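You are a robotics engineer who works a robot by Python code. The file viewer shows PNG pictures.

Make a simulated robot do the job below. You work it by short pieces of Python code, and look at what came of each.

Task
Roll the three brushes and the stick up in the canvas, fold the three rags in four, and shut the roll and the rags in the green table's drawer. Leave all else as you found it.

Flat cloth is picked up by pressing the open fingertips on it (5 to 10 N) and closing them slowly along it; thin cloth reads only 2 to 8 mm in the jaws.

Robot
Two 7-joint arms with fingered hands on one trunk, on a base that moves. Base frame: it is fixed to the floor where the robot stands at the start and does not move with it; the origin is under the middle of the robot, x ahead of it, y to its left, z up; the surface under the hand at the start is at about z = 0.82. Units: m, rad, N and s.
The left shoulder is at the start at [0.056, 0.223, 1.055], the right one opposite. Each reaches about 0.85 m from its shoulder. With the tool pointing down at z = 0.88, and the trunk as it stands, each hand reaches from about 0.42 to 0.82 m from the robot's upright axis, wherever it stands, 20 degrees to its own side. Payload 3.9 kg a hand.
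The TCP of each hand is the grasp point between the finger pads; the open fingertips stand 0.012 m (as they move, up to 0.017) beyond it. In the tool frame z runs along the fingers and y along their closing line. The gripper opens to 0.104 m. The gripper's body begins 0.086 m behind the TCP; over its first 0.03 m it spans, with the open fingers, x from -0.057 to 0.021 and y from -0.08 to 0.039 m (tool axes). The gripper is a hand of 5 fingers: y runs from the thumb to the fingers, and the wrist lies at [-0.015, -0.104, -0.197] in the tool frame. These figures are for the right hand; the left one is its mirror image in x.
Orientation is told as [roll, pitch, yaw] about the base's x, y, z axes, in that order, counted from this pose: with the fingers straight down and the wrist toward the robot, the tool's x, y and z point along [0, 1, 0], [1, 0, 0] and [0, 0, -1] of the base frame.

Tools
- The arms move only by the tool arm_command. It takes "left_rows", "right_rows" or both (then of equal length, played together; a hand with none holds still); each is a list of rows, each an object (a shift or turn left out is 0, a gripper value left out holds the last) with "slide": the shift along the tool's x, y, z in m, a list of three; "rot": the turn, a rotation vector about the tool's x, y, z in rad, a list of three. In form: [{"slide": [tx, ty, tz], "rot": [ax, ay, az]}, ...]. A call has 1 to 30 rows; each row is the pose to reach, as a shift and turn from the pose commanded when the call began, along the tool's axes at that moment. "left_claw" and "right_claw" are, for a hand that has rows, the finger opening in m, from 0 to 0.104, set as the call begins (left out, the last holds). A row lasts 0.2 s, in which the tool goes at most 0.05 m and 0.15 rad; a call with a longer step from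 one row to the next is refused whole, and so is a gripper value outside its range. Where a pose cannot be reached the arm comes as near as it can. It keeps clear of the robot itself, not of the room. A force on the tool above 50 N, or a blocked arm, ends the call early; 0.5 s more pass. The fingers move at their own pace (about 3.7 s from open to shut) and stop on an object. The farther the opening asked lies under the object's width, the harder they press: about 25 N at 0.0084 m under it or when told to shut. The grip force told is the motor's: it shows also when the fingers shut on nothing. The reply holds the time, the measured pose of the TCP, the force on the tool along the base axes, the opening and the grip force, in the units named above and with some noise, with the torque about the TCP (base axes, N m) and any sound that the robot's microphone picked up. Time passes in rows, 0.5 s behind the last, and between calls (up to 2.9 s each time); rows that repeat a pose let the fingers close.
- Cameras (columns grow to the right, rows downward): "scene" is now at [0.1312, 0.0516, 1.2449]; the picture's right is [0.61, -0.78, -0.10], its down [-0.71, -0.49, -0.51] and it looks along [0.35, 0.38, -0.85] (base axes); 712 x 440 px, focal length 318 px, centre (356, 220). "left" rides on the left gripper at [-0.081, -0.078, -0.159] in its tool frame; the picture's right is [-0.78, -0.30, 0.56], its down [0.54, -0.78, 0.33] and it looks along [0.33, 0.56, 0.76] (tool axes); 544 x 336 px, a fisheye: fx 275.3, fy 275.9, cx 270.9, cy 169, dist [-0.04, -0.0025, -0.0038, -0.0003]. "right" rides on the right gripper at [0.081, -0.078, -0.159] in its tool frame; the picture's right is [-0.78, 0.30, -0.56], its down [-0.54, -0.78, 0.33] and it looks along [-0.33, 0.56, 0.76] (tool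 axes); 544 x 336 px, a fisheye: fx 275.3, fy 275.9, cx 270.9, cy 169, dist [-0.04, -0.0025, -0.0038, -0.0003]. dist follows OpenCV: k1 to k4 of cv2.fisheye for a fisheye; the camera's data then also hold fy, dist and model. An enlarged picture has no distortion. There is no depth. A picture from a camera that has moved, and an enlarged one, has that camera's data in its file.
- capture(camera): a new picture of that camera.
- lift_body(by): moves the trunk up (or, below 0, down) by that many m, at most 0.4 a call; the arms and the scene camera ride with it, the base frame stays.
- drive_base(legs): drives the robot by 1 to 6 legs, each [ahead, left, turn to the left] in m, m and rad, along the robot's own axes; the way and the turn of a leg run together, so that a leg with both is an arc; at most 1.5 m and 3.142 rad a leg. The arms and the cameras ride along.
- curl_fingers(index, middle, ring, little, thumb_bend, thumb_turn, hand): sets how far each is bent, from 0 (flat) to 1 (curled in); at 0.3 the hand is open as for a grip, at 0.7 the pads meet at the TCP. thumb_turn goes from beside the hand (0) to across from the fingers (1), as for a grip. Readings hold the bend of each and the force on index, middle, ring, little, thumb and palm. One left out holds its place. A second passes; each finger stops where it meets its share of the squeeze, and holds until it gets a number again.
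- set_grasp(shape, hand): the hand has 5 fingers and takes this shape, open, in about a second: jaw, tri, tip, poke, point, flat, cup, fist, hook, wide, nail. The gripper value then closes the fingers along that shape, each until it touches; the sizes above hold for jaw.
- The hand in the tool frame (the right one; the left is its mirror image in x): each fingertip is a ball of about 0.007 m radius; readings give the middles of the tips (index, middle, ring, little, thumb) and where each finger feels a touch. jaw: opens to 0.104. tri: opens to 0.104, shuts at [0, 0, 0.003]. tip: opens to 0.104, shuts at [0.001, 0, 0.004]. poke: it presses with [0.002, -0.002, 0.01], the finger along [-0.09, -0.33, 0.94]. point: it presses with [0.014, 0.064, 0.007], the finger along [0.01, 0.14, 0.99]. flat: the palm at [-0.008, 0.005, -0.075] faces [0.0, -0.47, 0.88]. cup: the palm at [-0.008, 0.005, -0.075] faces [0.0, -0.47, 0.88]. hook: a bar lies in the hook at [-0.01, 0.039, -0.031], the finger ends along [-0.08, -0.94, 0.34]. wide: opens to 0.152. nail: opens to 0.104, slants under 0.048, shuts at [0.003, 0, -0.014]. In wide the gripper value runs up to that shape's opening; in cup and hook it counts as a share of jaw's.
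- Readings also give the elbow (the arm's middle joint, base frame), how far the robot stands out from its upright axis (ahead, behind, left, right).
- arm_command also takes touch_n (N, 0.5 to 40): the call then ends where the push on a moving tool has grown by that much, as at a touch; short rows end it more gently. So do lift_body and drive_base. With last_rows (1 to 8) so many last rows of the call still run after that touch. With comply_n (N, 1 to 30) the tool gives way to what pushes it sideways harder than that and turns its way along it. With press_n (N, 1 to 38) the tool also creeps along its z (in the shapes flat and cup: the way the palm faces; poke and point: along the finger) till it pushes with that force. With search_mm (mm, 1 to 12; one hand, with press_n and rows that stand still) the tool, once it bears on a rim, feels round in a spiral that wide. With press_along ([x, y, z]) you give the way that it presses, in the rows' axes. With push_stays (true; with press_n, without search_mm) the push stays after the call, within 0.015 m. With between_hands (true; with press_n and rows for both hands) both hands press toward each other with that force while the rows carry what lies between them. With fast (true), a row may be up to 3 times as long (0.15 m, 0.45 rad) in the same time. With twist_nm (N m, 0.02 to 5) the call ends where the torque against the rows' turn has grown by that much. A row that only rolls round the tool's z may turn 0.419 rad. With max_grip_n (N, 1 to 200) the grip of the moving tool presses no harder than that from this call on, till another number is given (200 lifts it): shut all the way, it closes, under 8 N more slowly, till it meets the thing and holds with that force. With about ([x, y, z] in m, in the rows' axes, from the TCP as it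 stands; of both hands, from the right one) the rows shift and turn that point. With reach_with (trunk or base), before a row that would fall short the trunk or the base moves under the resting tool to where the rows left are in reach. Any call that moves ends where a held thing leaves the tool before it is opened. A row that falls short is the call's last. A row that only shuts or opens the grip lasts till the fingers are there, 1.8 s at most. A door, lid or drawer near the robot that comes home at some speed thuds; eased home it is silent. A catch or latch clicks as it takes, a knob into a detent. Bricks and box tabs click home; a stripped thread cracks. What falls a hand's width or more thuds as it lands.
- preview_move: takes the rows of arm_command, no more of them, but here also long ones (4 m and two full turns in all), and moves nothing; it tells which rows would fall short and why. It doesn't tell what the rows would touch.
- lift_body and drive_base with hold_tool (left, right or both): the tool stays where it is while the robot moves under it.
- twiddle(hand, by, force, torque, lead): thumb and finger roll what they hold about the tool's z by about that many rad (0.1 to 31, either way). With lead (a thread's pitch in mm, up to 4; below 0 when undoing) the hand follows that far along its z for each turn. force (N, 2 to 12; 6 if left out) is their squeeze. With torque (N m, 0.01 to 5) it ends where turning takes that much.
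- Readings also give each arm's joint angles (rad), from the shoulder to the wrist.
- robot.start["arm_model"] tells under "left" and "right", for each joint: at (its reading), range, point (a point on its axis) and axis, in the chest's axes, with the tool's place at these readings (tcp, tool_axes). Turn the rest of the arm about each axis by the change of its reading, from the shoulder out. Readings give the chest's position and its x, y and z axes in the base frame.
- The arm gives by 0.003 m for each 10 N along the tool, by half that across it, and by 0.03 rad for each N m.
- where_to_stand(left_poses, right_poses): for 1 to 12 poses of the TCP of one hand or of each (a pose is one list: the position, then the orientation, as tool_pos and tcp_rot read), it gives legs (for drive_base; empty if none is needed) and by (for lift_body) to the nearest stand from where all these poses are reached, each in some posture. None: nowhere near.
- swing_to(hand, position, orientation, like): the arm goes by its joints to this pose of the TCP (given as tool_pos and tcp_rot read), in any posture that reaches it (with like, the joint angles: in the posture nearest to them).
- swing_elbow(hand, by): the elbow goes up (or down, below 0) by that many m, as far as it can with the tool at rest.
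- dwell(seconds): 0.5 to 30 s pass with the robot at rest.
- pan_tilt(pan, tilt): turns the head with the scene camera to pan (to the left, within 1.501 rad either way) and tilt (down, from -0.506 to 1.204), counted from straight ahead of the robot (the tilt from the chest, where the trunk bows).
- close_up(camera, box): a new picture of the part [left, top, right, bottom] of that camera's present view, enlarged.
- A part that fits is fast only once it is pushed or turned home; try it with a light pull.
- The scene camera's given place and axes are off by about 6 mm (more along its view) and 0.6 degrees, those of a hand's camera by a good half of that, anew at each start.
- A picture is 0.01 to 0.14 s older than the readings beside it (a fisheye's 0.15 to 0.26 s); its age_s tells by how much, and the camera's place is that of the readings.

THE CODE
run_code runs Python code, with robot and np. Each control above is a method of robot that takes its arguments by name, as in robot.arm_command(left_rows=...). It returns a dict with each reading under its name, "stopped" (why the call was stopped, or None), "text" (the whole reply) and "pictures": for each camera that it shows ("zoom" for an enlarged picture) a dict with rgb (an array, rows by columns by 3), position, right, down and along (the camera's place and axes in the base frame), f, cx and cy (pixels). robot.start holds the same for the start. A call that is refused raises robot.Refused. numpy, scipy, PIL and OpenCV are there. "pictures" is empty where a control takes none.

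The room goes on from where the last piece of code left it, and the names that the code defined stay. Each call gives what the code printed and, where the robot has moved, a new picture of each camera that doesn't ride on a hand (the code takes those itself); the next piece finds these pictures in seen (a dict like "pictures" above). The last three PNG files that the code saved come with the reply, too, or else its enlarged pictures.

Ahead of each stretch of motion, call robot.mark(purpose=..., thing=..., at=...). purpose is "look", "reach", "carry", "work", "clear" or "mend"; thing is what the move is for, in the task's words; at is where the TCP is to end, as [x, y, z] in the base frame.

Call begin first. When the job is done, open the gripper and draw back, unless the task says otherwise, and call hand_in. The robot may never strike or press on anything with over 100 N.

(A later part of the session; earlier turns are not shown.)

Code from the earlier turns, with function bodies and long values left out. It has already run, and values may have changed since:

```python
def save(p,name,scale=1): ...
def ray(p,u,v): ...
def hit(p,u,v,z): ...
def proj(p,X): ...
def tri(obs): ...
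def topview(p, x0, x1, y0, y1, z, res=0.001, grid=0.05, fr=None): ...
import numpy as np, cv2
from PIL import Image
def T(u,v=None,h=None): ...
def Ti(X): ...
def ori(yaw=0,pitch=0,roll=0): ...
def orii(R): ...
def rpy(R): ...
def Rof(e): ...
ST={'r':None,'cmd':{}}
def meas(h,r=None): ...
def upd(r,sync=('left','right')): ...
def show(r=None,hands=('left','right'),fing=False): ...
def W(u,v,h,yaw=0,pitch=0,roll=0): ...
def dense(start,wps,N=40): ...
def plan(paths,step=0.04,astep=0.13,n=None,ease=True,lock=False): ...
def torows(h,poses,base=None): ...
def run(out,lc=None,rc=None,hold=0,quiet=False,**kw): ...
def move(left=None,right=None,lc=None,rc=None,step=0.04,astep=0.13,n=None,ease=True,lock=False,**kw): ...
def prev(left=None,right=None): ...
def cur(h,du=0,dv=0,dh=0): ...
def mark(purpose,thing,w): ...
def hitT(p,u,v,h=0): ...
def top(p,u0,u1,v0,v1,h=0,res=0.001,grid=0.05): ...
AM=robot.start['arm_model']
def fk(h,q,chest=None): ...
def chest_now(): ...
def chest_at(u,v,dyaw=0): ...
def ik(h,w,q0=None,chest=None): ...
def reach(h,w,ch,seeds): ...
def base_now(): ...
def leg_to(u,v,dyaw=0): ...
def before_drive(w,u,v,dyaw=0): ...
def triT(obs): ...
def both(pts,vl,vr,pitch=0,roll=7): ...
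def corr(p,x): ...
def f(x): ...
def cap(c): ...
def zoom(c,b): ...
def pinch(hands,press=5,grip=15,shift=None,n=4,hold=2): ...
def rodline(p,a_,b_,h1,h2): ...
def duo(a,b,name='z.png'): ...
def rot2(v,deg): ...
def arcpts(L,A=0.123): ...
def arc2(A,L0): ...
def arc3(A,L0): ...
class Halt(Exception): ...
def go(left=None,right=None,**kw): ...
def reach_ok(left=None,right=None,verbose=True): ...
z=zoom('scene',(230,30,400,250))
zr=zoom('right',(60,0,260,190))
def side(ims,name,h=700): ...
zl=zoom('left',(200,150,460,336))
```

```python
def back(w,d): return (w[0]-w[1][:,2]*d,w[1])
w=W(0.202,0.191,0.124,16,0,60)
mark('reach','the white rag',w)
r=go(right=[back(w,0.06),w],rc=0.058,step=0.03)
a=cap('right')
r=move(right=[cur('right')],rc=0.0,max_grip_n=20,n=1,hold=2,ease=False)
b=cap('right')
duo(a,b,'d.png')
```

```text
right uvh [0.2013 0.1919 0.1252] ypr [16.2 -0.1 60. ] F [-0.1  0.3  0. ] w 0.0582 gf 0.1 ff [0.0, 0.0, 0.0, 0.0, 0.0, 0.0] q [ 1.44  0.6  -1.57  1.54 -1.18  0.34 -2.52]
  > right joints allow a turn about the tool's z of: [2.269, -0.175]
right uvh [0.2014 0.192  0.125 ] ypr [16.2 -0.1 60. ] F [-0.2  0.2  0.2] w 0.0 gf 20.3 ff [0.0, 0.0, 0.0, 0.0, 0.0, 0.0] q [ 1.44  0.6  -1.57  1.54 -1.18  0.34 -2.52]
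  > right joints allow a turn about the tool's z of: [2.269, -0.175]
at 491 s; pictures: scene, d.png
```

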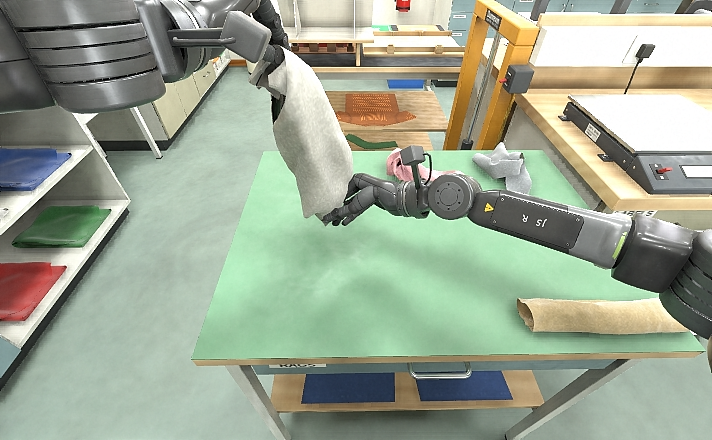

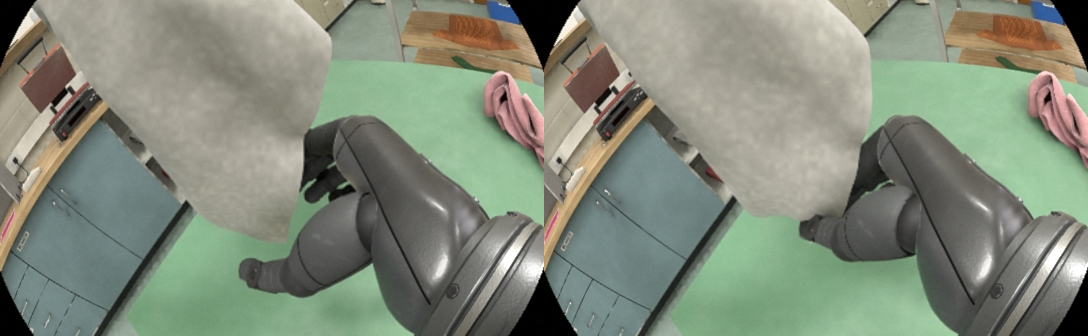

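```python
mark('work','the white rag',W(0.22,0.10,0.42))
r=go(right=[W(0.205,0.11,0.2,14,0,58),W(0.21,0.07,0.32,10,0,56),W(0.22,0.10,0.42,8,0,55)],
     left=[W(0.215,0.28,0.36,-10,-35,-22),W(0.21,0.30,0.31,-10,-22,-36),W(0.20,0.30,0.27,-10,-10,-48)],step=0.04,lock=True)
p=cap('scene'); save(p,'s.png',2)
duo(cap('left'),cap('right'),'d.png')
```

```text
left uvh [0.2006 0.3004 0.2685] ypr [-10.  -10.  -48.1] F [0.6 0.  0.7] w 0.0 gf 19.6 ff [0.0, 0.1, 0.1, 0.1, 0.0, 0.1] q [ 1.99  1.07 -1.83  1.77  2.13 -0.48  0.5 ]
right uvh [0.2198 0.0986 0.419 ] ypr [ 7.8  0.1 55.1] F [ 0.   0.3 -1. ] w 0.0 gf 20.4 ff [0.0, 0.0, 0.0, 0.1, 0.0, 0.0] q [ 2.01  0.7  -1.46  1.44 -1.11  0.86 -2.19]
  > left joints allow a turn about the tool's z of: [2.094, -2.793]
  > right joints allow a turn about the tool's z of: [1.571, -0.524]
at 496 s; pictures: scene, s.png, d.png
```

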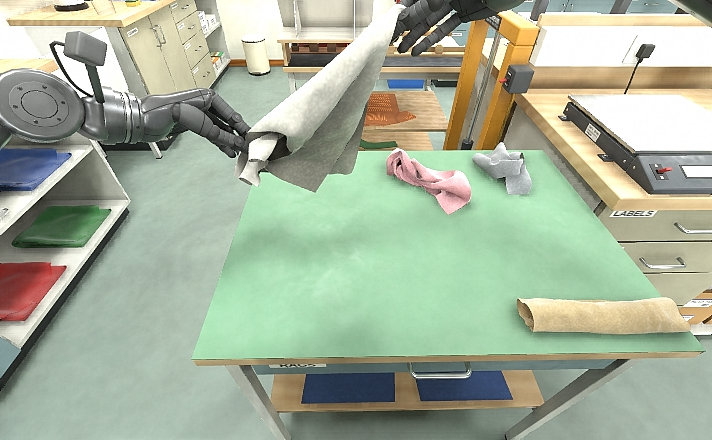

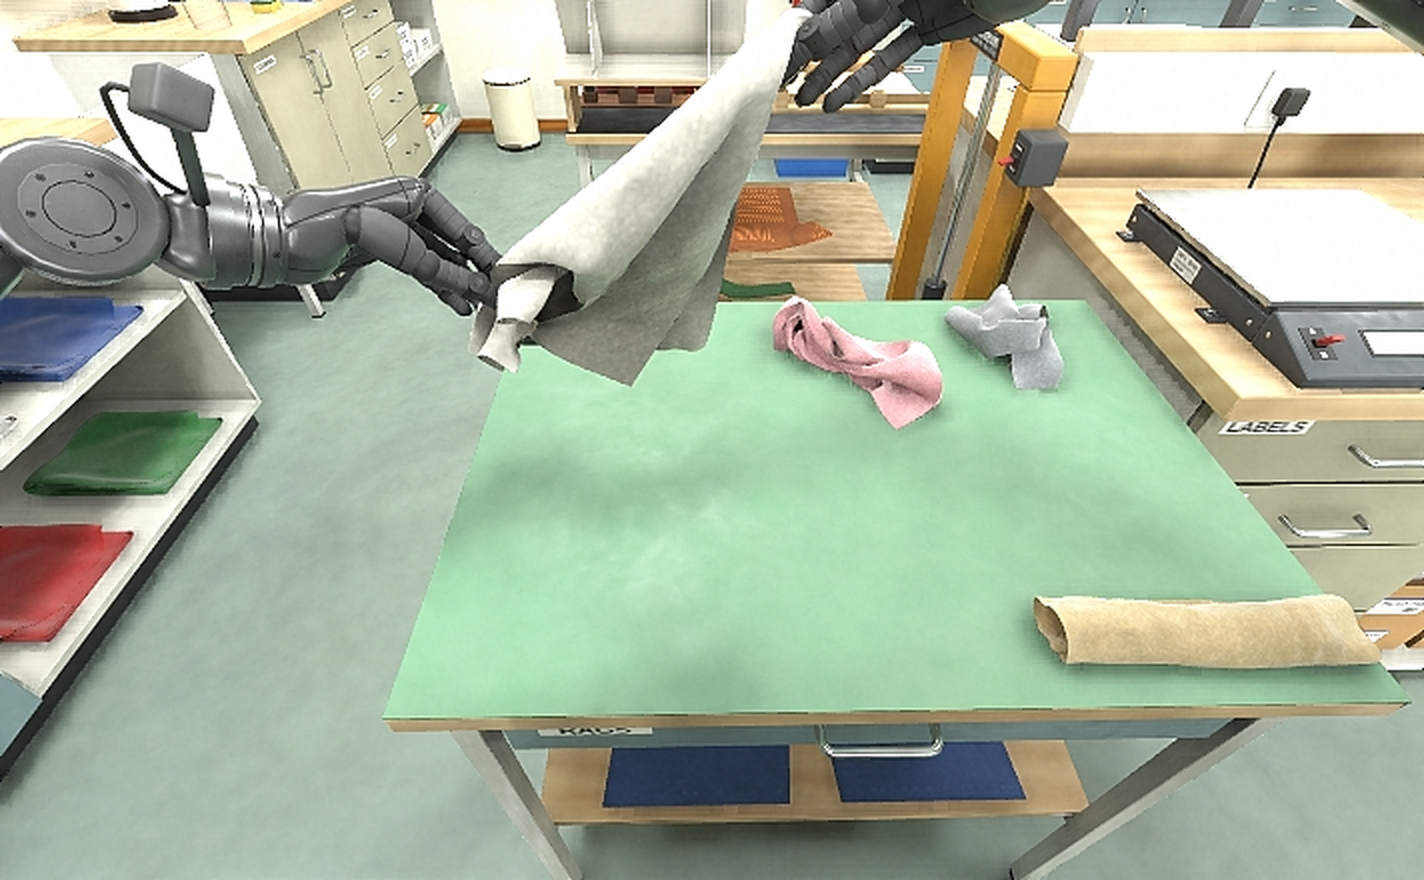

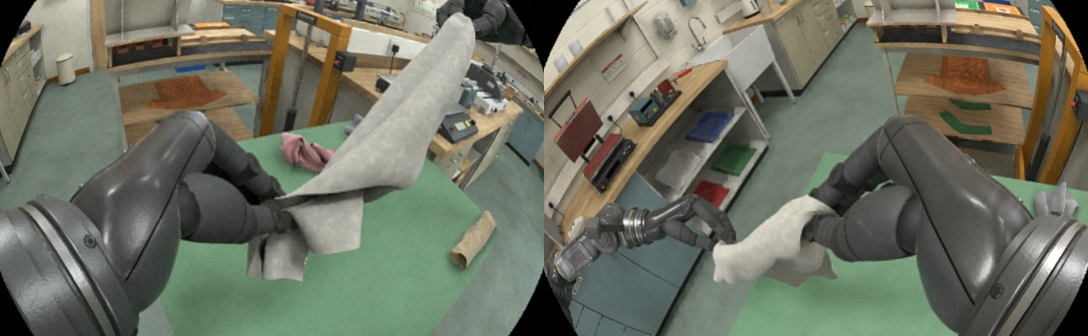

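```python
mark('reach','the white rag',W(0.19,0.29,0.14))
r=move(left=[cur('left')],lc=0.05,n=2,ease=False,quiet=True)
r=go(left=[W(0.195,0.33,0.25,-12,-8,-52),W(0.18,0.30,0.14,-14,0,-58)],step=0.035)
```

```text
left uvh [0.1801 0.2998 0.1398] ypr [-14.   -0.1 -57.7] F [ 0.2 -0.3  0.6] w 0.0494 gf 0.1 ff [0.0, 0.0, 0.0, 0.0, 0.0, 0.1] q [ 1.52  1.06 -1.65  1.67  2.46 -0.51  0.09]
  > left joints allow a turn about the tool's z of: [1.92, -2.618]
at 500 s; pictures: scene
```

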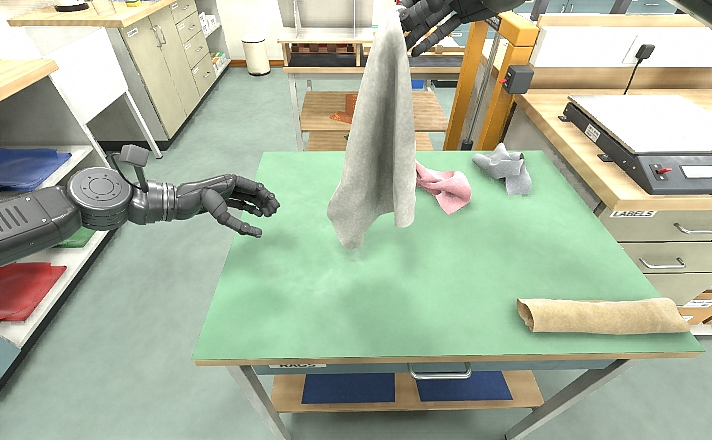

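```python
z=zoom('scene',(270,0,510,260)); save(z,'z.png',2)
pl=cap('left'); save(pl,'l.png',2)
save(cap('right'),'r.png',1.5)
```

```text
at 503 s; pictures: z.png, l.png, r.png
```

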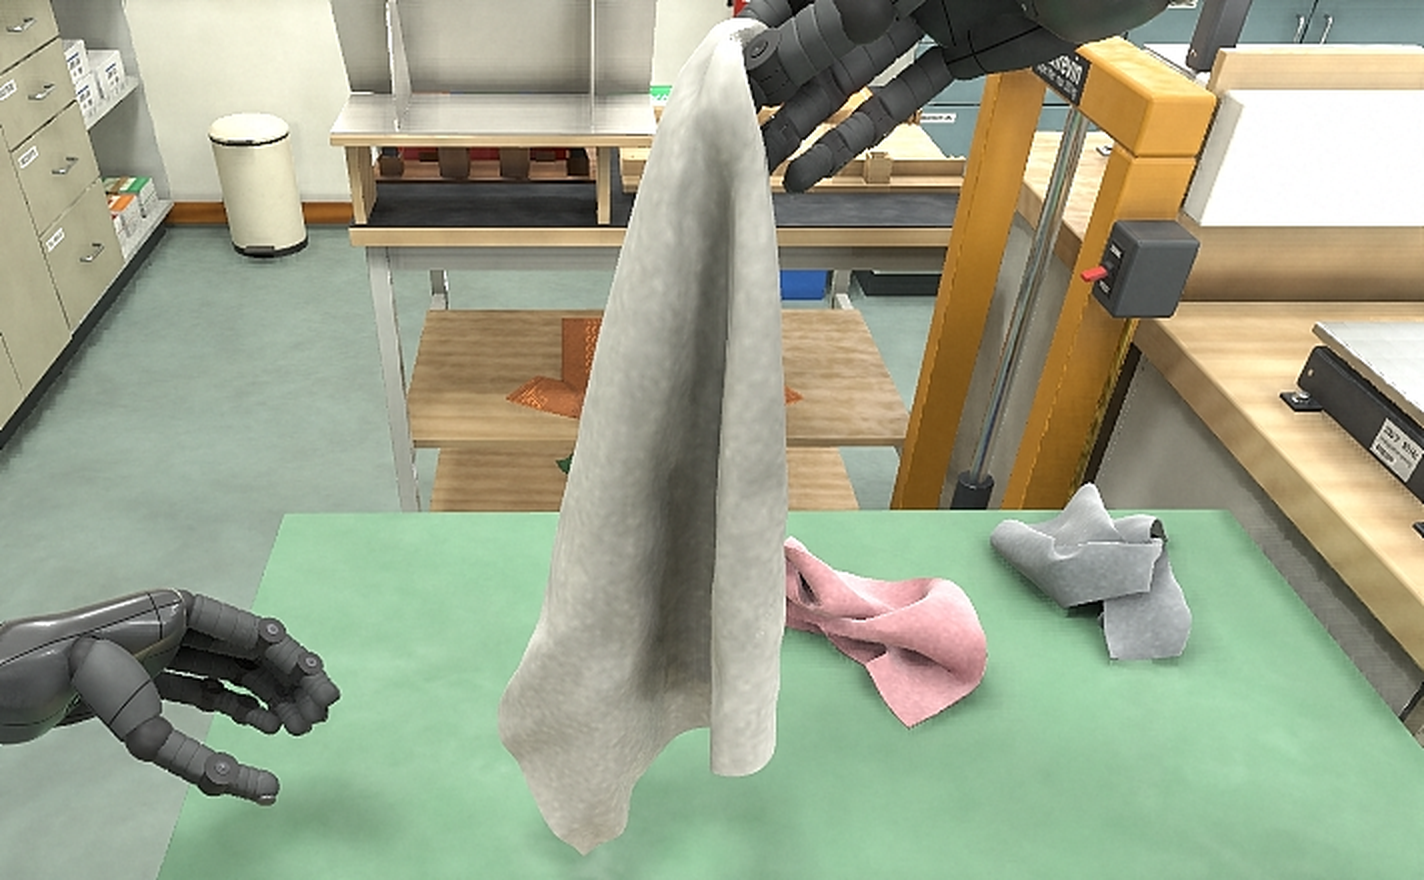

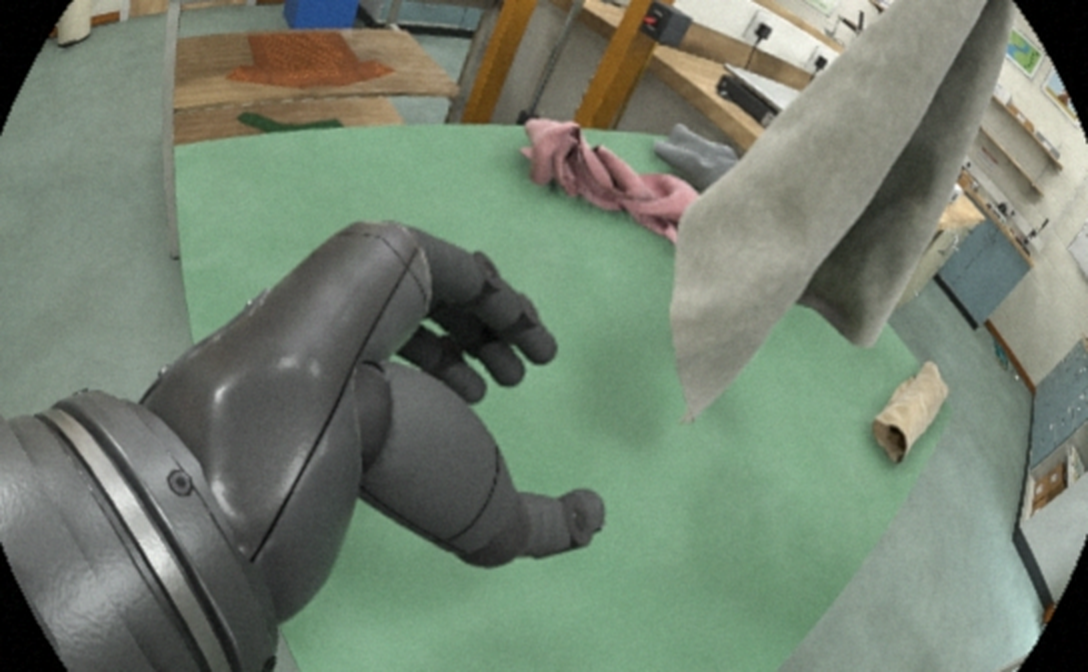

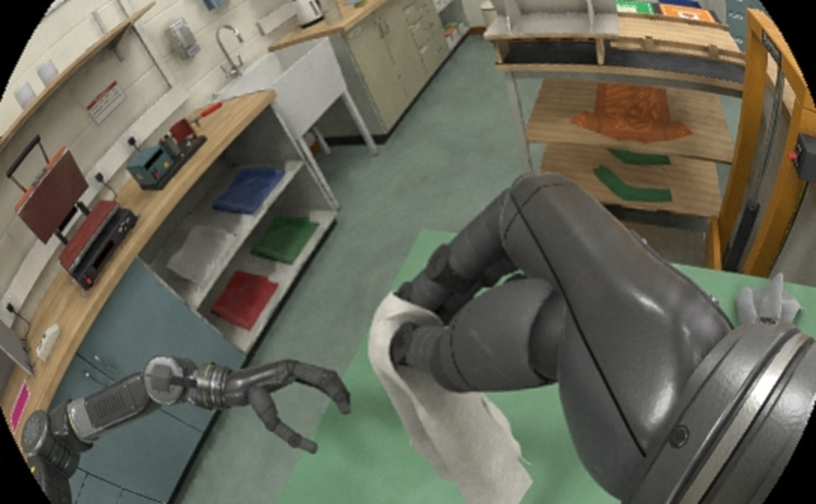

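```python
zl=zoom('left',(300,90,460,240)); save(zl,'l.png',1.5)
P,e=triT([(z,585/2,853/2),(pl,690/2,422/2)]); print(P,e)
print(triT([(z,502/2,700/2),(pl,690/2,200/2)]))
print(triT([(z,712/2,772/2),(pl,865/2,345/2)]))
print(triT([(z,628/2,815/2),(pl,725/2,380/2)]))
print(triT([(z,520/2,765/2),(pl,673/2,320/2)]))
```

```text
[0.18   0.1437 0.0546] [0.0045, 0.0045]
(array([0.2274, 0.1899, 0.1634]), [0.0305, 0.0305])
(array([0.1443, 0.0844, 0.157 ]), [0.0051, 0.0051])
(array([0.1879, 0.1199, 0.0791]), [0.0053, 0.0053])
(array([0.2122, 0.178 , 0.1093]), [0.0161, 0.0161])
at 505 s; pictures: l.png
```

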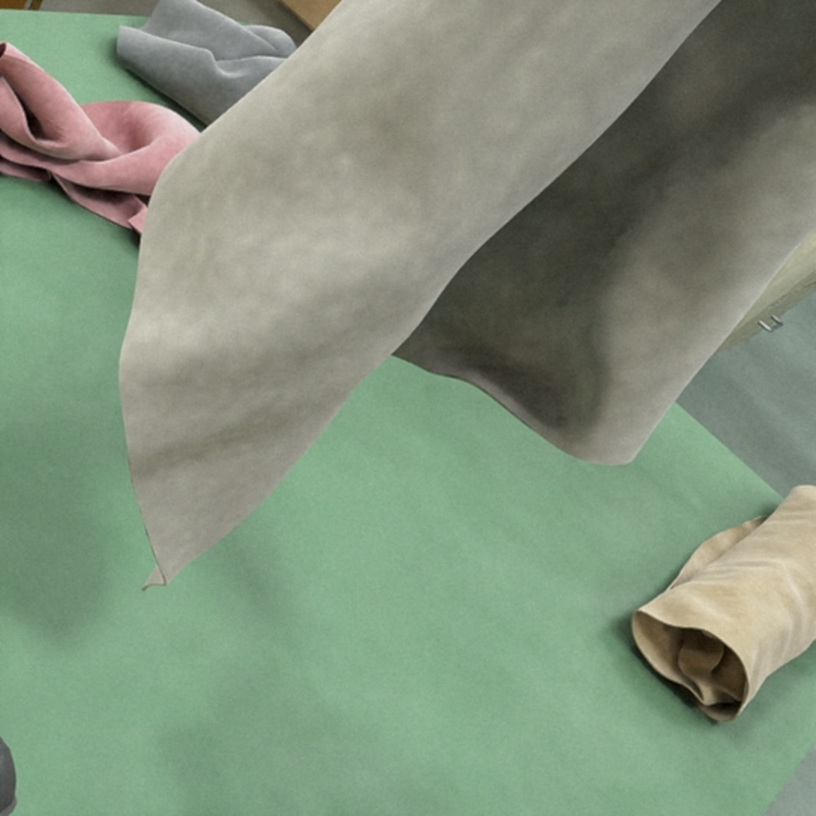

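```python
def zat(cam,X,rad):
    p=cap(cam); c=proj(p,T(*X)); Hh,Ww=p['rgb'].shape[:2]
    b=[max(0,c[0]-rad),max(0,c[1]-rad),min(Ww,c[0]+rad),min(Hh,c[1]+rad)]
    return zoom(cam,b)
def pair(za,zb,name='d.png'):
    a=za['rgb'];b=zb['rgb']; h=max(a.shape[0],b.shape[0])
    o=np.zeros((h,a.shape[1]+b.shape[1],3),np.uint8); o[:a.shape[0],:a.shape[1]]=a; o[:b.shape[0],a.shape[1]:]=b
    Image.fromarray(o).save(name); print('offset',a.shape[1])
za=zat('scene',(0.18,0.145,0.08),30); zb=zat('left',(0.18,0.145,0.08),45); pair(za,zb)
```

```text
offset 712
at 505 s; pictures: d.png
```

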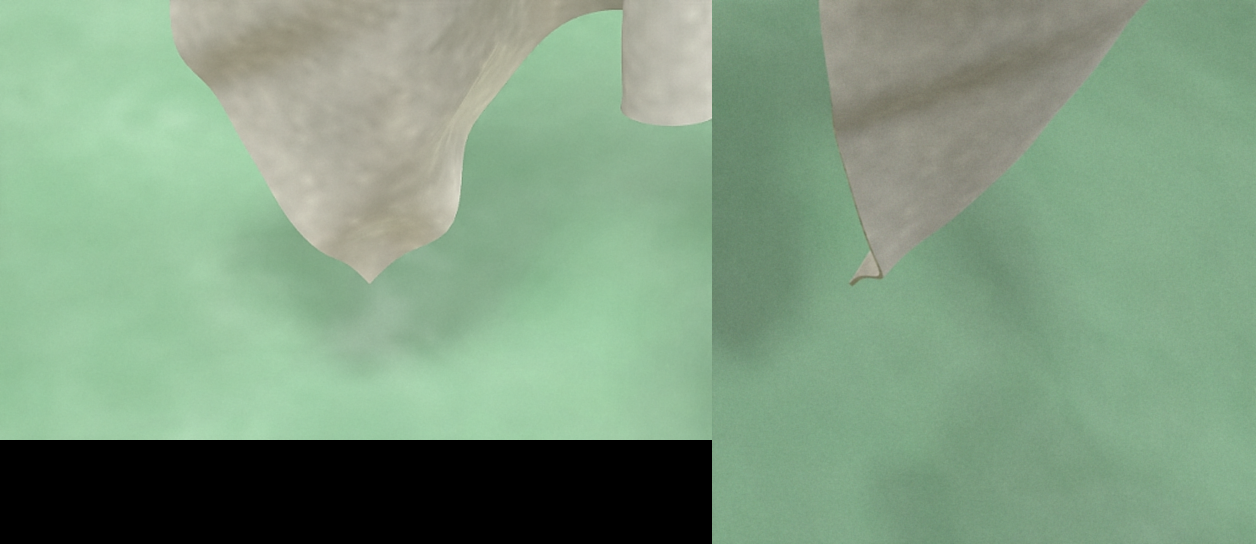

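```python
def tri2(za,pa,zb,pb): 
    return triT([(za,pa[0],pa[1]),(zb,pb[0]-(712 if pb[0]>=712 else 0),pb[1])])
print(tri2(za,(370,283),zb,(850,284)))
print(tri2(za,(370,283),zb,(882,276)))
print(tri2(za,(305,238),zb,(882,276)))
print(tri2(za,(450,230),zb,(882,276)))
print(tri2(za,(205,75),zb,(835,128)))
print(tri2(za,(450,230),zb,(1000,180)))
```

```text
(array([0.1933, 0.1399, 0.0416]), [0.0011, 0.0011])
(array([0.1882, 0.1394, 0.0499]), [0.0028, 0.0028])
(array([0.1852, 0.1574, 0.068 ]), [0.0006, 0.0006])
(array([0.1986, 0.1218, 0.0446]), [0.0079, 0.0079])
(array([0.2079, 0.1828, 0.1051]), [0.0007, 0.0007])
(array([0.1875, 0.1182, 0.0771]), [0.0066, 0.0066])
at 505 s; pictures: none, as the robot has not moved
```

```python
w=W(0.189,0.143,0.066,-8,0,-60)
mark('reach','the white rag',w)
r=go(left=[back(w,0.06),w],lc=0.05,step=0.035)
a=cap('left')
r=move(left=[cur('left')],lc=0.0,max_grip_n=20,n=1,hold=2,ease=False)
b=cap('left')
duo(a,b,'d.png')
save(zat('scene',(0.19,0.145,0.08),35),'z.png',1)
```

```text
left uvh [0.1889 0.1424 0.0666] ypr [ -8.1   0.2 -60.3] F [0.3 0.3 0.7] w 0.0494 gf 0.1 ff [0.0, 0.0, 0.0, 0.0, 0.0, 0.1] q [ 1.6   0.66 -2.01  1.68  2.31  0.08  0.43]
  > left joints allow a turn about the tool's z of: [0.175, -0.698]
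left uvh [0.1889 0.1426 0.0666] ypr [ -8.1   0.2 -60.3] F [0.1 0.4 0.3] w 0.0 gf 19.7 ff [0.0, 0.0, 0.0, 0.0, 0.0, 0.0] q [ 1.6   0.66 -2.01  1.68  2.31  0.08  0.43]
  > left joints allow a turn about the tool's z of: [0.175, -0.698]
at 511 s; pictures: scene, d.png, z.png
```

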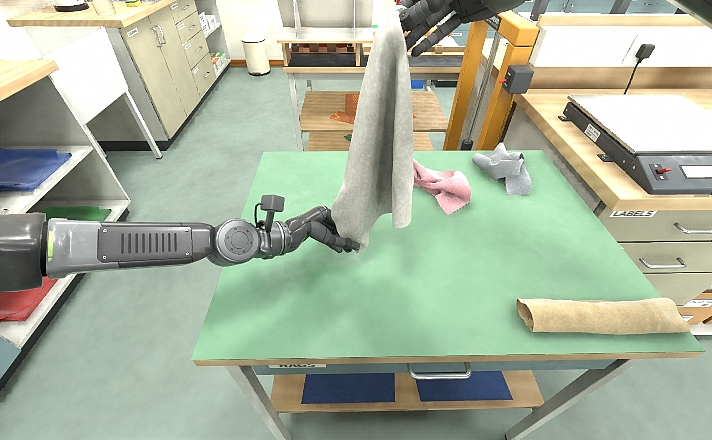

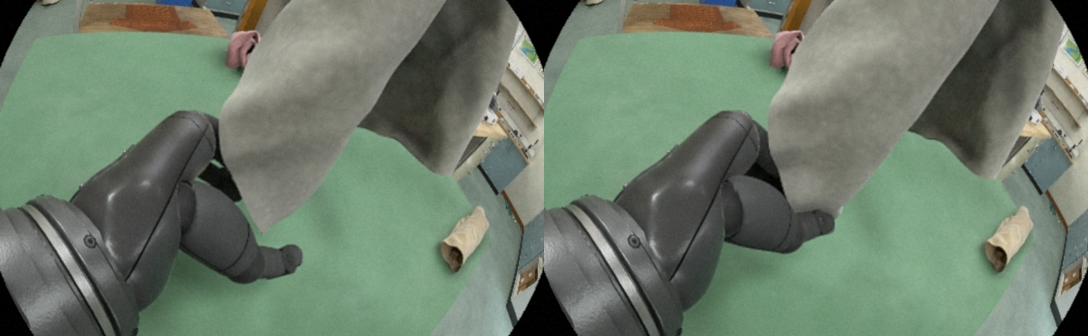

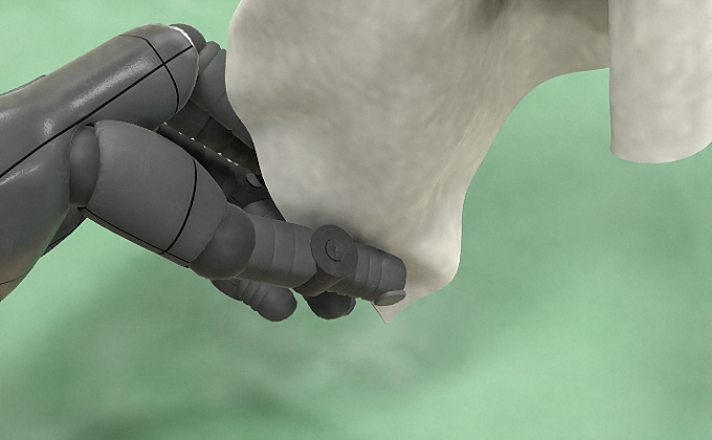

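```python
mark('work','the white rag',W(0.22,0.22,0.47))
r=go(left=[W(0.20,0.24,0.14,-8,0,-55),W(0.21,0.29,0.30,-8,0,-48),W(0.22,0.23,0.47,-8,-5,-42)],
     right=[W(0.215,0.04,0.39,9,0,56),W(0.21,-0.01,0.33,10,0,57),W(0.205,0.02,0.25,12,0,58)],step=0.045,lock=True)
print(r['left_finger_force'])
p=cap('scene'); save(p,'s.png',1.5)
if r['left_finger_force']>8:
    mark('reach','the white rag',W(0.19,0.04,0.17))
    r=move(right=[cur('right')],rc=0.05,n=2,ease=False,quiet=True)
    r=go(right=[W(0.2,-0.02,0.235,12,0,58),W(0.18,0.02,0.17,14,0,60)],step=0.035)
```

```text
left uvh [0.2195 0.2288 0.4704] ypr [ -8.1  -4.9 -41.8] F [-0.1  0.3  0.5] w 0.0 gf 20.4 ff [0.0, 0.0, 0.0, 0.0, 0.0, 0.1] q [ 2.48  0.61 -2.01  1.33  2.39 -0.84  0.68]
right uvh [0.2059 0.02   0.2506] ypr [12.  -0.1 58. ] F [-0.2 -0.1 -0.3] w 0.0 gf 19.6 ff [0.1, 0.1, 0.0, 0.0, 0.0, 0.0] q [ 1.59  0.97 -1.39  1.6  -0.97  0.71 -2.63]
  > left joints allow a turn about the tool's z of: [1.571, -1.396]
  > right joints allow a turn about the tool's z of: [2.269, -0.175]
20.4
right uvh [0.1794 0.0202 0.1693] ypr [14.3 -0.1 60.2] F [ 0.   0.  -0.3] w 0.0494 gf 0.0 ff [0.0, 0.0, 0.1, 0.0, 0.0, 0.0] q [ 1.37  1.01 -1.37  1.66 -0.88  0.61 -2.85]
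  > right joints allow a turn about the tool's z of: [2.618, 0.0]
at 519 s; pictures: scene, s.png
```

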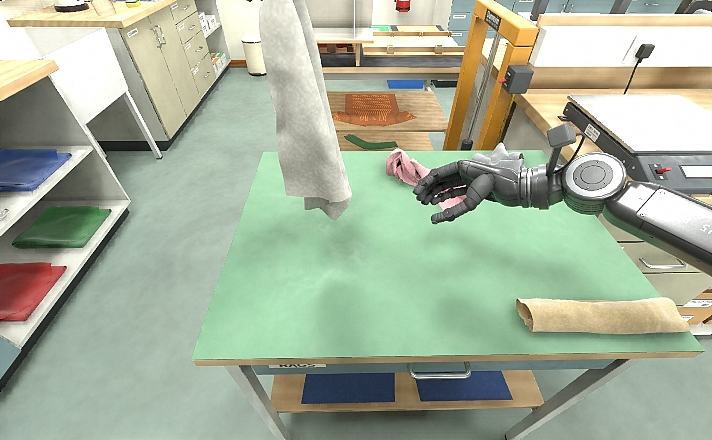

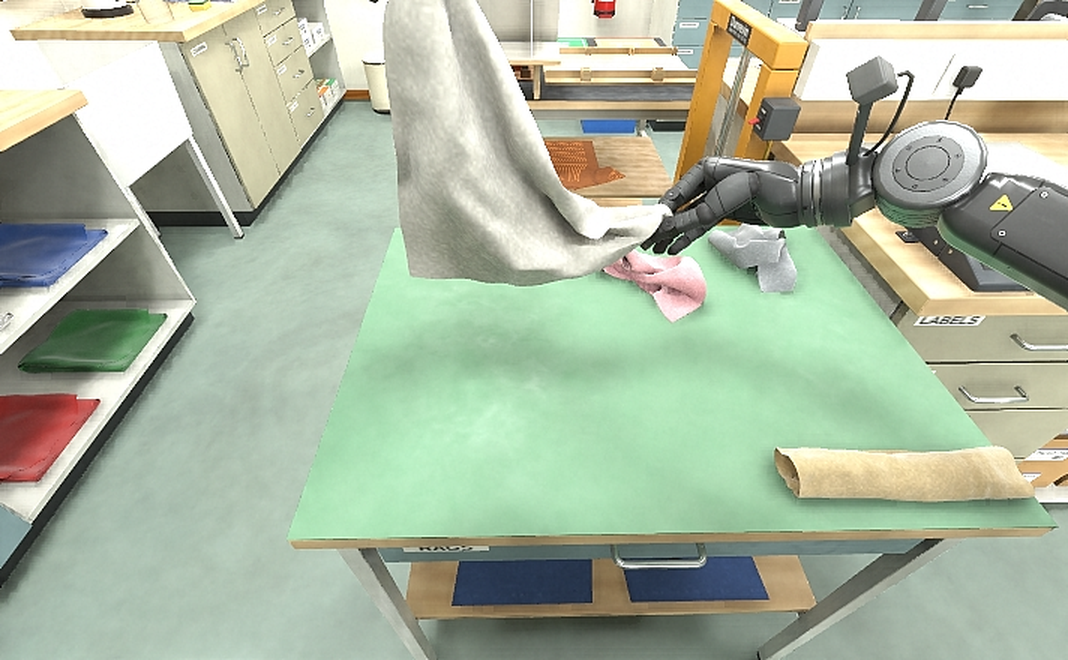

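```python
z=zoom('scene',(200,0,460,290)); save(z,'z.png',2)
pr=cap('right'); save(pr,'r.png',2)
save(cap('left'),'l.png',1.5)
```

```text
at 522 s; pictures: z.png, r.png, l.png
```

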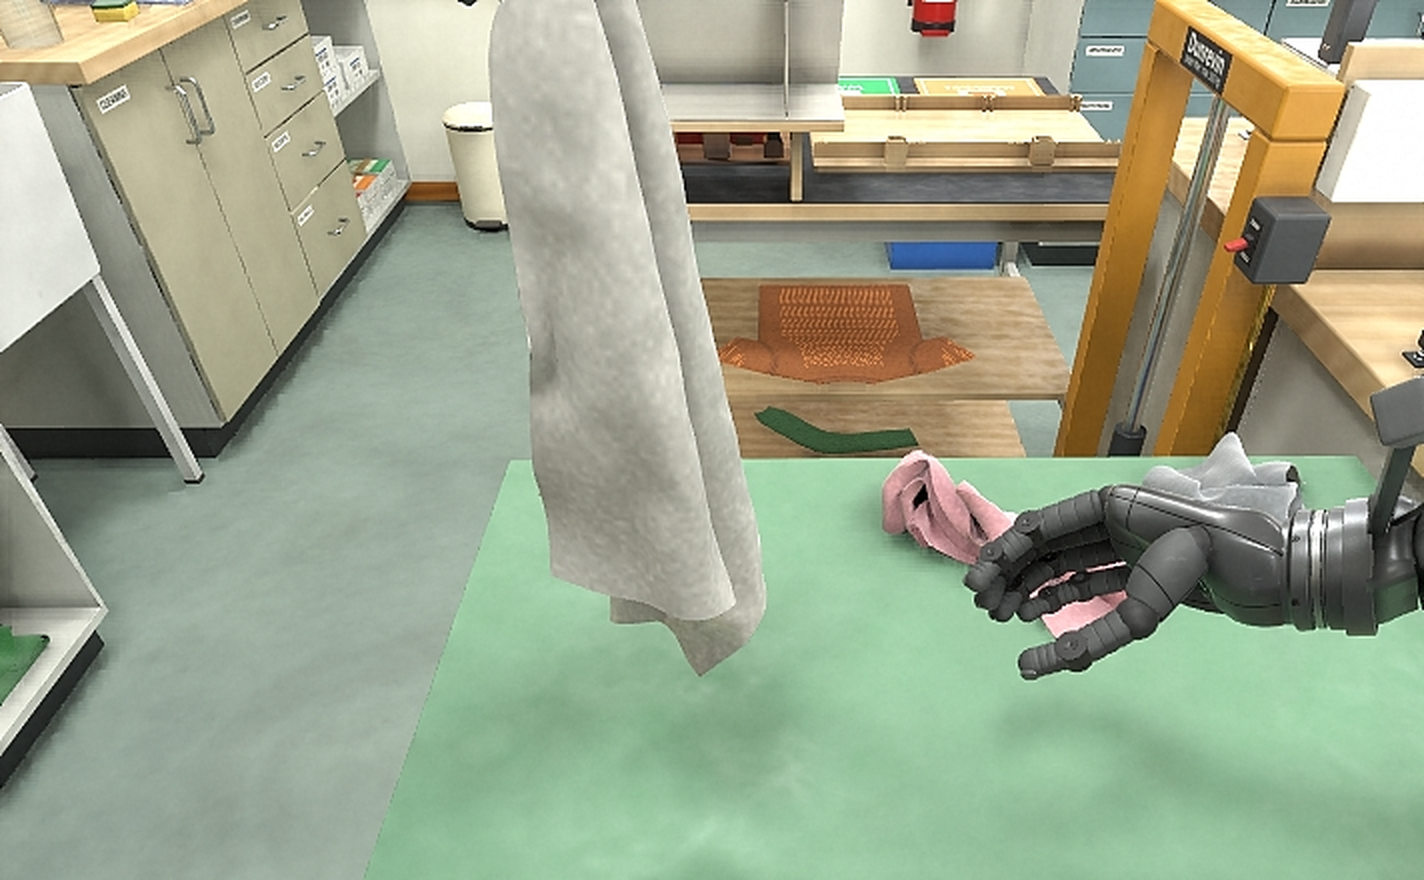

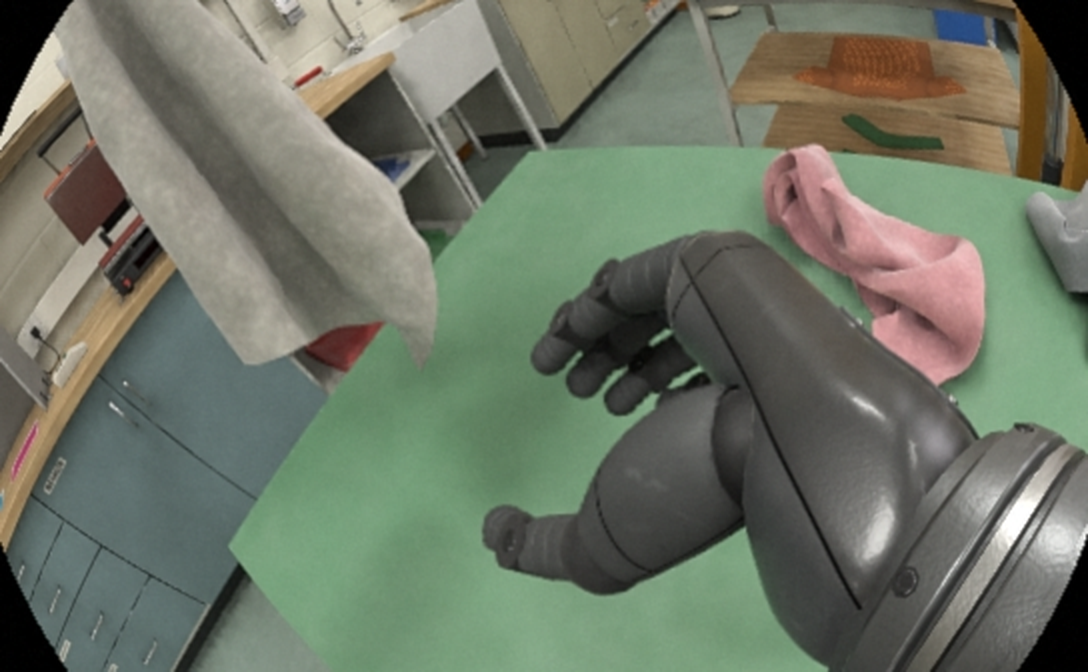

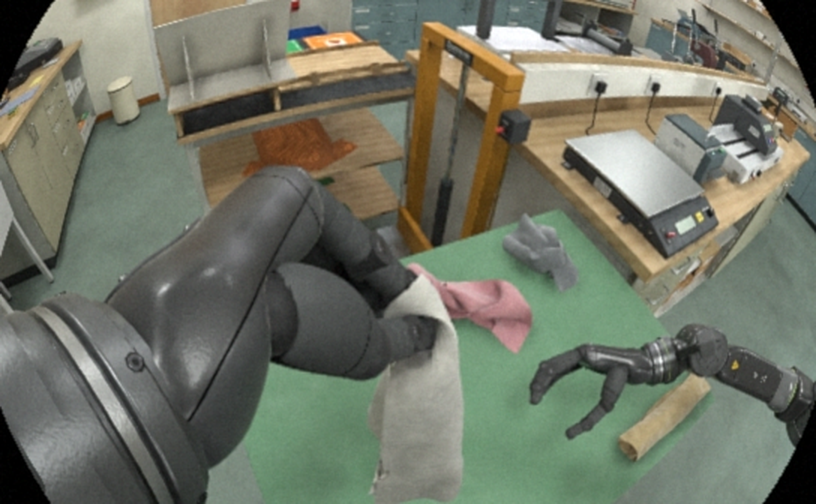

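```python
pr=cap('right')
za=zoom('scene',(255,160,375,235)); zb=zoom('left',(215,236,335,336)); pair(za,zb)
print(triT([(z,700/2,676/2),(pr,420/2,368/2)]))
print(triT([(z,730/2,612/2),(pr,248/2,362/2)]))
```

```text
offset 712
(array([0.2237, 0.1966, 0.0891]), [0.0034, 0.0034])
(array([0.1471, 0.1709, 0.2054]), [0.0011, 0.0011])
at 524 s; pictures: d.png
```

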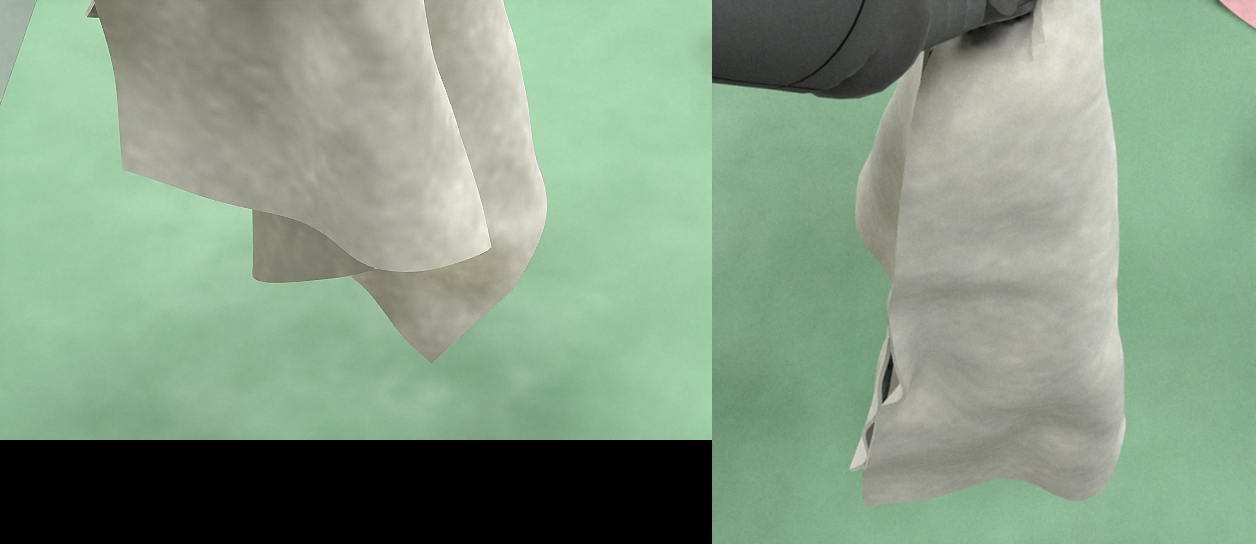

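```python
B,e=tri2(za,(123,169),zb,(865,504)); print(B,e)
D,e=tri2(za,(88,16),zb,(851,468)); print(D,e)
print(tri2(za,(260,210),zb,(1005,478)))
A=Ti(ST['cmd']['left'][0]); print(np.linalg.norm(A-B),np.linalg.norm(A-D))
print('left hold options')
for y in (30,50,70,90,110,-60,-100,-140,-170):
    best=[]
    for pi,ro in [(-5,-42),(0,-60),(0,-20),(0,0),(-30,-30),(0,30),(0,50),(20,-50),(-40,0)]:
        q,e=ik('left',W(0.24,0.25,0.45,y,pi,ro))
        if e<0.002: best.append((pi,ro,np.round(q[4:],1).tolist()))
    print(y,best)
print('right grab options')
for y,pi,ro in [(0,0,60),(0,0,90),(-30,0,60),(-45,-30,45),(0,-45,45),(20,-40,60),(-60,-45,0),(-90,0,60),(-60,0,70),(30,0,60),(10,0,110)]:
    q,e=ik('right',W(0.18,0.2,0.2,y,pi,ro)); print(y,pi,ro,np.round(q,2),round(e,4))
```

```text
[0.1787 0.2664 0.2042] [0.0011, 0.0011]
[0.1842 0.269  0.2492] [0.001, 0.001]
(array([0.1636, 0.224 , 0.2043]), [0.0052, 0.0052])
0.2719253005406379 0.22757018985372549
left hold options
30 [(-5, -42, [1.9, -0.7, 1.8]), (0, -60, [1.4, -0.7, 2.2]), (0, -20, [2.2, -1.1, 1.3]), (0, 0, [2.1, -1.5, 1.1]), (-30, -30, [1.1, -1.1, 2.0]), (20, -50, [2.4, -0.8, 1.5]), (-40, 0, [1.5, -1.2, 1.8])]
50 [(-5, -42, [1.8, -0.8, 2.2]), (0, -60, [1.2, -1.1, 2.6]), (0, -20, [2.2, -1.3, 1.6]), (0, 0, [2.1, -1.7, 1.3]), (-30, -30, [1.4, -1.2, 2.2]), (20, -50, [2.2, -0.8, 2.1]), (-40, 0, [1.7, -1.5, 1.8])]
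70 [(-5, -42, [1.9, -1.1, 2.4]), (0, -60, [1.4, -1.2, 2.9]), (0, -20, [2.2, -1.5, 1.9]), (-30, -30, [1.7, -1.4, 2.2]), (20, -50, [2.1, -1.0, 2.5]), (-40, 0, [1.6, -1.9, 1.6])]
90 [(-5, -42, [2.0, -1.5, 2.5]), (0, -60, [1.2, -1.8, 3.0]), (0, -20, [2.1, -1.8, 2.0]), (-30, -30, [1.7, -1.8, 2.2]), (20, -50, [2.1, -1.2, 2.8])]
110 [(-5, -42, [2.0, -1.9, 2.6])]
-60 [(0, 0, [2.4, -1.5, -0.6]), (-30, -30, [2.8, -1.4, -0.6]), (0, 30, [2.1, -1.0, -0.4]), (0, 50, [1.7, -0.8, -0.2]), (-40, 0, [2.4, -0.7, -0.6])]
-100 [(0, 30, [2.4, -1.3, -1.3]), (0, 50, [2.2, -0.9, -1.3])]
-140 [(0, 50, [2.6, -1.7, -2.1])]
-170 []
right grab options
0 0 60 [ 1.15  0.54 -1.02  1.88 -2.27  0.83 -1.54] 0.0001
0 0 90 [ 1.27  0.67 -1.48  1.82 -0.64 -0.22 -2.81] 0.0
-30 0 60 [ 1.39  0.46 -1.39  2.06 -2.83  1.33 -0.64] 0.0003
-45 -30 45 [ 1.74  0.09 -1.82  1.91 -2.83  1.9  -0.55] 0.0001
0 -45 45 [ 2.15  0.23 -2.54  1.98 -0.5  -1.09 -2.97] 0.0251
20 -40 60 [ 0.91  0.53 -0.89  1.75 -1.57  0.32 -2.97] 0.0121
-60 -45 0 [ 2.06 -0.37 -2.13  1.25 -1.89  1.98 -0.84] 0.0476
-90 0 60 [ 1.96 -0.25 -1.96  1.48  1.1  -1.98 -2.75] 0.0001
-60 0 70 [ 1.74  0.11 -1.85  1.94  0.38 -1.85 -2.97] 0.0001
30 0 60 [ 1.51  0.54 -1.43  1.44 -0.91  0.67 -2.79] 0.0
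10 0 110 [ 0.67  0.36 -0.73  1.58 -0.77  0.37 -2.97] 0.0001
at 524 s; pictures: none, as the robot has not moved
```

```python
def margin(h,q):
    rg=np.array(AM[h]['range']); return float(np.min(np.minimum(q-rg[:,0],rg[:,1]-q)))
A0=Ti(ST['cmd']['left'][0]); off=B-A0
for (u,v) in [(0.25,0.2),(0.3,0.2),(0.35,0.2),(0.3,0.1),(0.35,0.1),(0.3,0.3)]:
    s=f'{u},{v}: '
    for Y in (80,100,115,130):
        q,e=ik('left',W(u,v,0.45,Y,-5,-42)); s+=f'L{Y}:{e:.3f}/{margin("left",q):.2f} '
    a=np.radians(108); Bn=np.array([u,v,0.45])+np.array([off[0]*np.cos(a)-off[1]*np.sin(a),off[0]*np.sin(a)+off[1]*np.cos(a),off[2]])
    for y,ro in [(-30,60),(-45,60),(-60,60),(-45,80),(-60,80),(-60,40)]:
        q,e=ik('right',W(Bn[0],Bn[1],Bn[2]+0.015,y,0,ro)); s+=f'| R{y},{ro}:{e:.3f}/{margin("right",q):.2f} q5={q[4]:.1f}'
    print(s)
for (u,v) in [(0.2,0.2),(0.25,0.2),(0.2,0.1),(0.15,0.15),(0.15,0.05)]:
    s=f'{u},{v}: '
    for Y,ro in [(-100,0),(-100,20),(-120,20),(-120,40),(-140,40),(-140,60),(-160,60)]:
        q,e=ik('left',W(u,v,0.45,Y,0,ro)); s+=f'L{Y},{ro}:{e:.3f}/{margin("left",q):.2f} '
    print(s)
```

```text
0.25,0.2: L80:0.000/0.03 L100:0.000/0.03 L115:0.020/0.03 L130:0.055/0.03 | R-30,60:0.000/0.03 q5=-2.8| R-45,60:0.000/0.03 q5=-2.8| R-60,60:0.000/0.03 q5=-2.8| R-45,80:0.000/0.03 q5=-0.0| R-60,80:0.000/0.03 q5=0.1| R-60,40:0.000/0.22 q5=-2.4
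0.3,0.2: L80:0.000/0.03 L100:0.007/0.03 L115:0.038/0.03 L130:0.071/0.03 | R-30,60:0.000/0.07 q5=-2.8| R-45,60:0.000/0.03 q5=-2.8| R-60,60:0.000/0.03 q5=-2.8| R-45,80:0.000/0.03 q5=-0.0| R-60,80:0.000/0.03 q5=0.1| R-60,40:0.000/0.37 q5=-2.4
0.35,0.2: L80:0.000/0.03 L100:0.032/0.03 L115:0.063/0.03 L130:0.094/0.03 | R-30,60:0.000/0.13 q5=-2.7| R-45,60:0.000/0.03 q5=-2.8| R-60,60:0.000/0.03 q5=-2.8| R-45,80:0.000/0.03 q5=-0.0| R-60,80:0.000/0.03 q5=0.1| R-60,40:0.000/0.51 q5=-2.4
0.3,0.1: L80:0.010/0.03 L100:0.051/0.03 L115:0.082/0.03 L130:0.116/0.03 | R-30,60:0.000/0.26 q5=-2.6| R-45,60:0.000/0.03 q5=-2.8| R-60,60:0.000/0.03 q5=-2.8| R-45,80:0.000/0.03 q5=-0.1| R-60,80:0.000/0.03 q5=0.0| R-60,40:0.000/0.37 q5=-2.5
0.35,0.1: L80:0.031/0.03 L100:0.071/0.03 L115:0.103/0.03 L130:0.135/0.03 | R-30,60:0.000/0.32 q5=-2.5| R-45,60:0.000/0.03 q5=-2.8| R-60,60:0.000/0.03 q5=-2.8| R-45,80:0.000/0.03 q5=-0.1| R-60,80:0.000/0.03 q5=0.0| R-60,40:0.000/0.40 q5=-2.5
0.3,0.3: L80:0.000/0.03 L100:0.000/0.03 L115:0.006/0.06 L130:0.037/0.03 | R-30,60:0.000/0.03 q5=-2.8| R-45,60:0.000/0.03 q5=-2.8| R-60,60:0.000/0.03 q5=1.0| R-45,80:0.000/0.03 q5=0.1| R-60,80:0.000/0.03 q5=0.2| R-60,40:0.000/0.27 q5=-2.2
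0.2,0.2: L-100,0:0.009/0.07 L-100,20:0.000/0.45 L-120,20:0.000/0.27 L-120,40:0.000/0.46 L-140,40:0.000/0.33 L-140,60:0.000/0.36 L-160,60:0.000/0.22 
0.25,0.2: L-100,0:0.039/0.09 L-100,20:0.000/0.39 L-120,20:0.019/0.10 L-120,40:0.000/0.42 L-140,40:0.007/0.11 L-140,60:0.000/0.32 L-160,60:0.015/0.05 
0.2,0.1: L-100,0:0.022/0.10 L-100,20:0.000/0.44 L-120,20:0.001/0.16 L-120,40:0.000/0.50 L-140,40:0.000/0.33 L-140,60:0.000/0.44 L-160,60:0.000/0.23 
0.15,0.15: L-100,0:0.000/0.30 L-100,20:0.000/0.48 L-120,20:0.000/0.38 L-120,40:0.000/0.51 L-140,40:0.000/0.37 L-140,60:0.000/0.44 L-160,60:0.000/0.28 
0.15,0.05: L-100,0:0.005/0.11 L-100,20:0.000/0.47 L-120,20:0.000/0.36 L-120,40:0.000/0.55 L-140,40:0.000/0.39 L-140,60:0.000/0.53 L-160,60:0.000/0.32
at 524 s; pictures: none, as the robot has not moved
```

```python
wr=W(0.13,0.075,0.265,-48,0,50)
mark('reach','the white rag',wr)
r=go(left=[W(0.25,0.215,0.47,90,-5,-42)],right=[W(0.15,0.03,0.21,-15,0,55),wr],rc=0.055,step=0.04,astep=0.14)
```

```text
left uvh [0.2498 0.2154 0.4696] ypr [ 89.7  -5.1 -42.1] F [0.3 0.5 0.5] w 0.0 gf 19.7 ff [0.0, 0.0, 0.1, 0.0, 0.0, 0.1] q [ 2.48 -0.08 -2.06  0.98  1.53 -1.81  2.51]
right uvh [0.1311 0.0753 0.2652] ypr [-48.1  -0.2  49.7] F [-0.2 -0.9 -0.6] w 0.0538 gf 0.0 ff [0.1, 0.0, 0.0, 0.0, 0.0, 0.1] q [ 1.87  0.65 -1.54  2.31 -2.35  1.69 -0.41]
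  > left joints allow a turn about the tool's z of: [2.269, -0.524]
  > right joints allow a turn about the tool's z of: [4.189, -0.698]
at 529 s; pictures: scene
```

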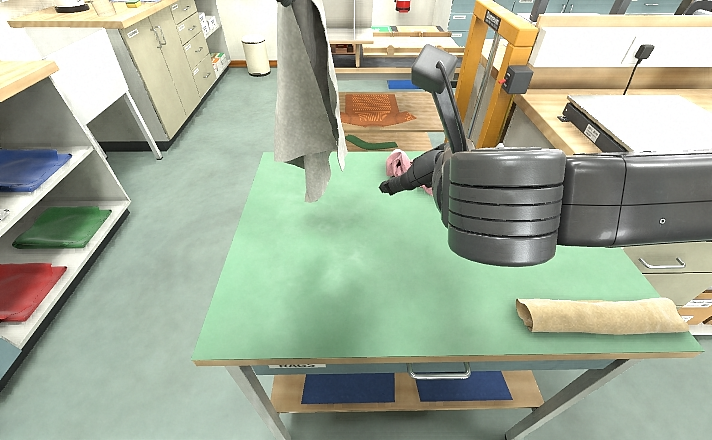

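```python
z=zoom('scene',(250,40,450,260)); save(z,'z.png',2)
pr=cap('right'); save(pr,'r.png',2)
```

```text
at 531 s; pictures: z.png, r.png
```

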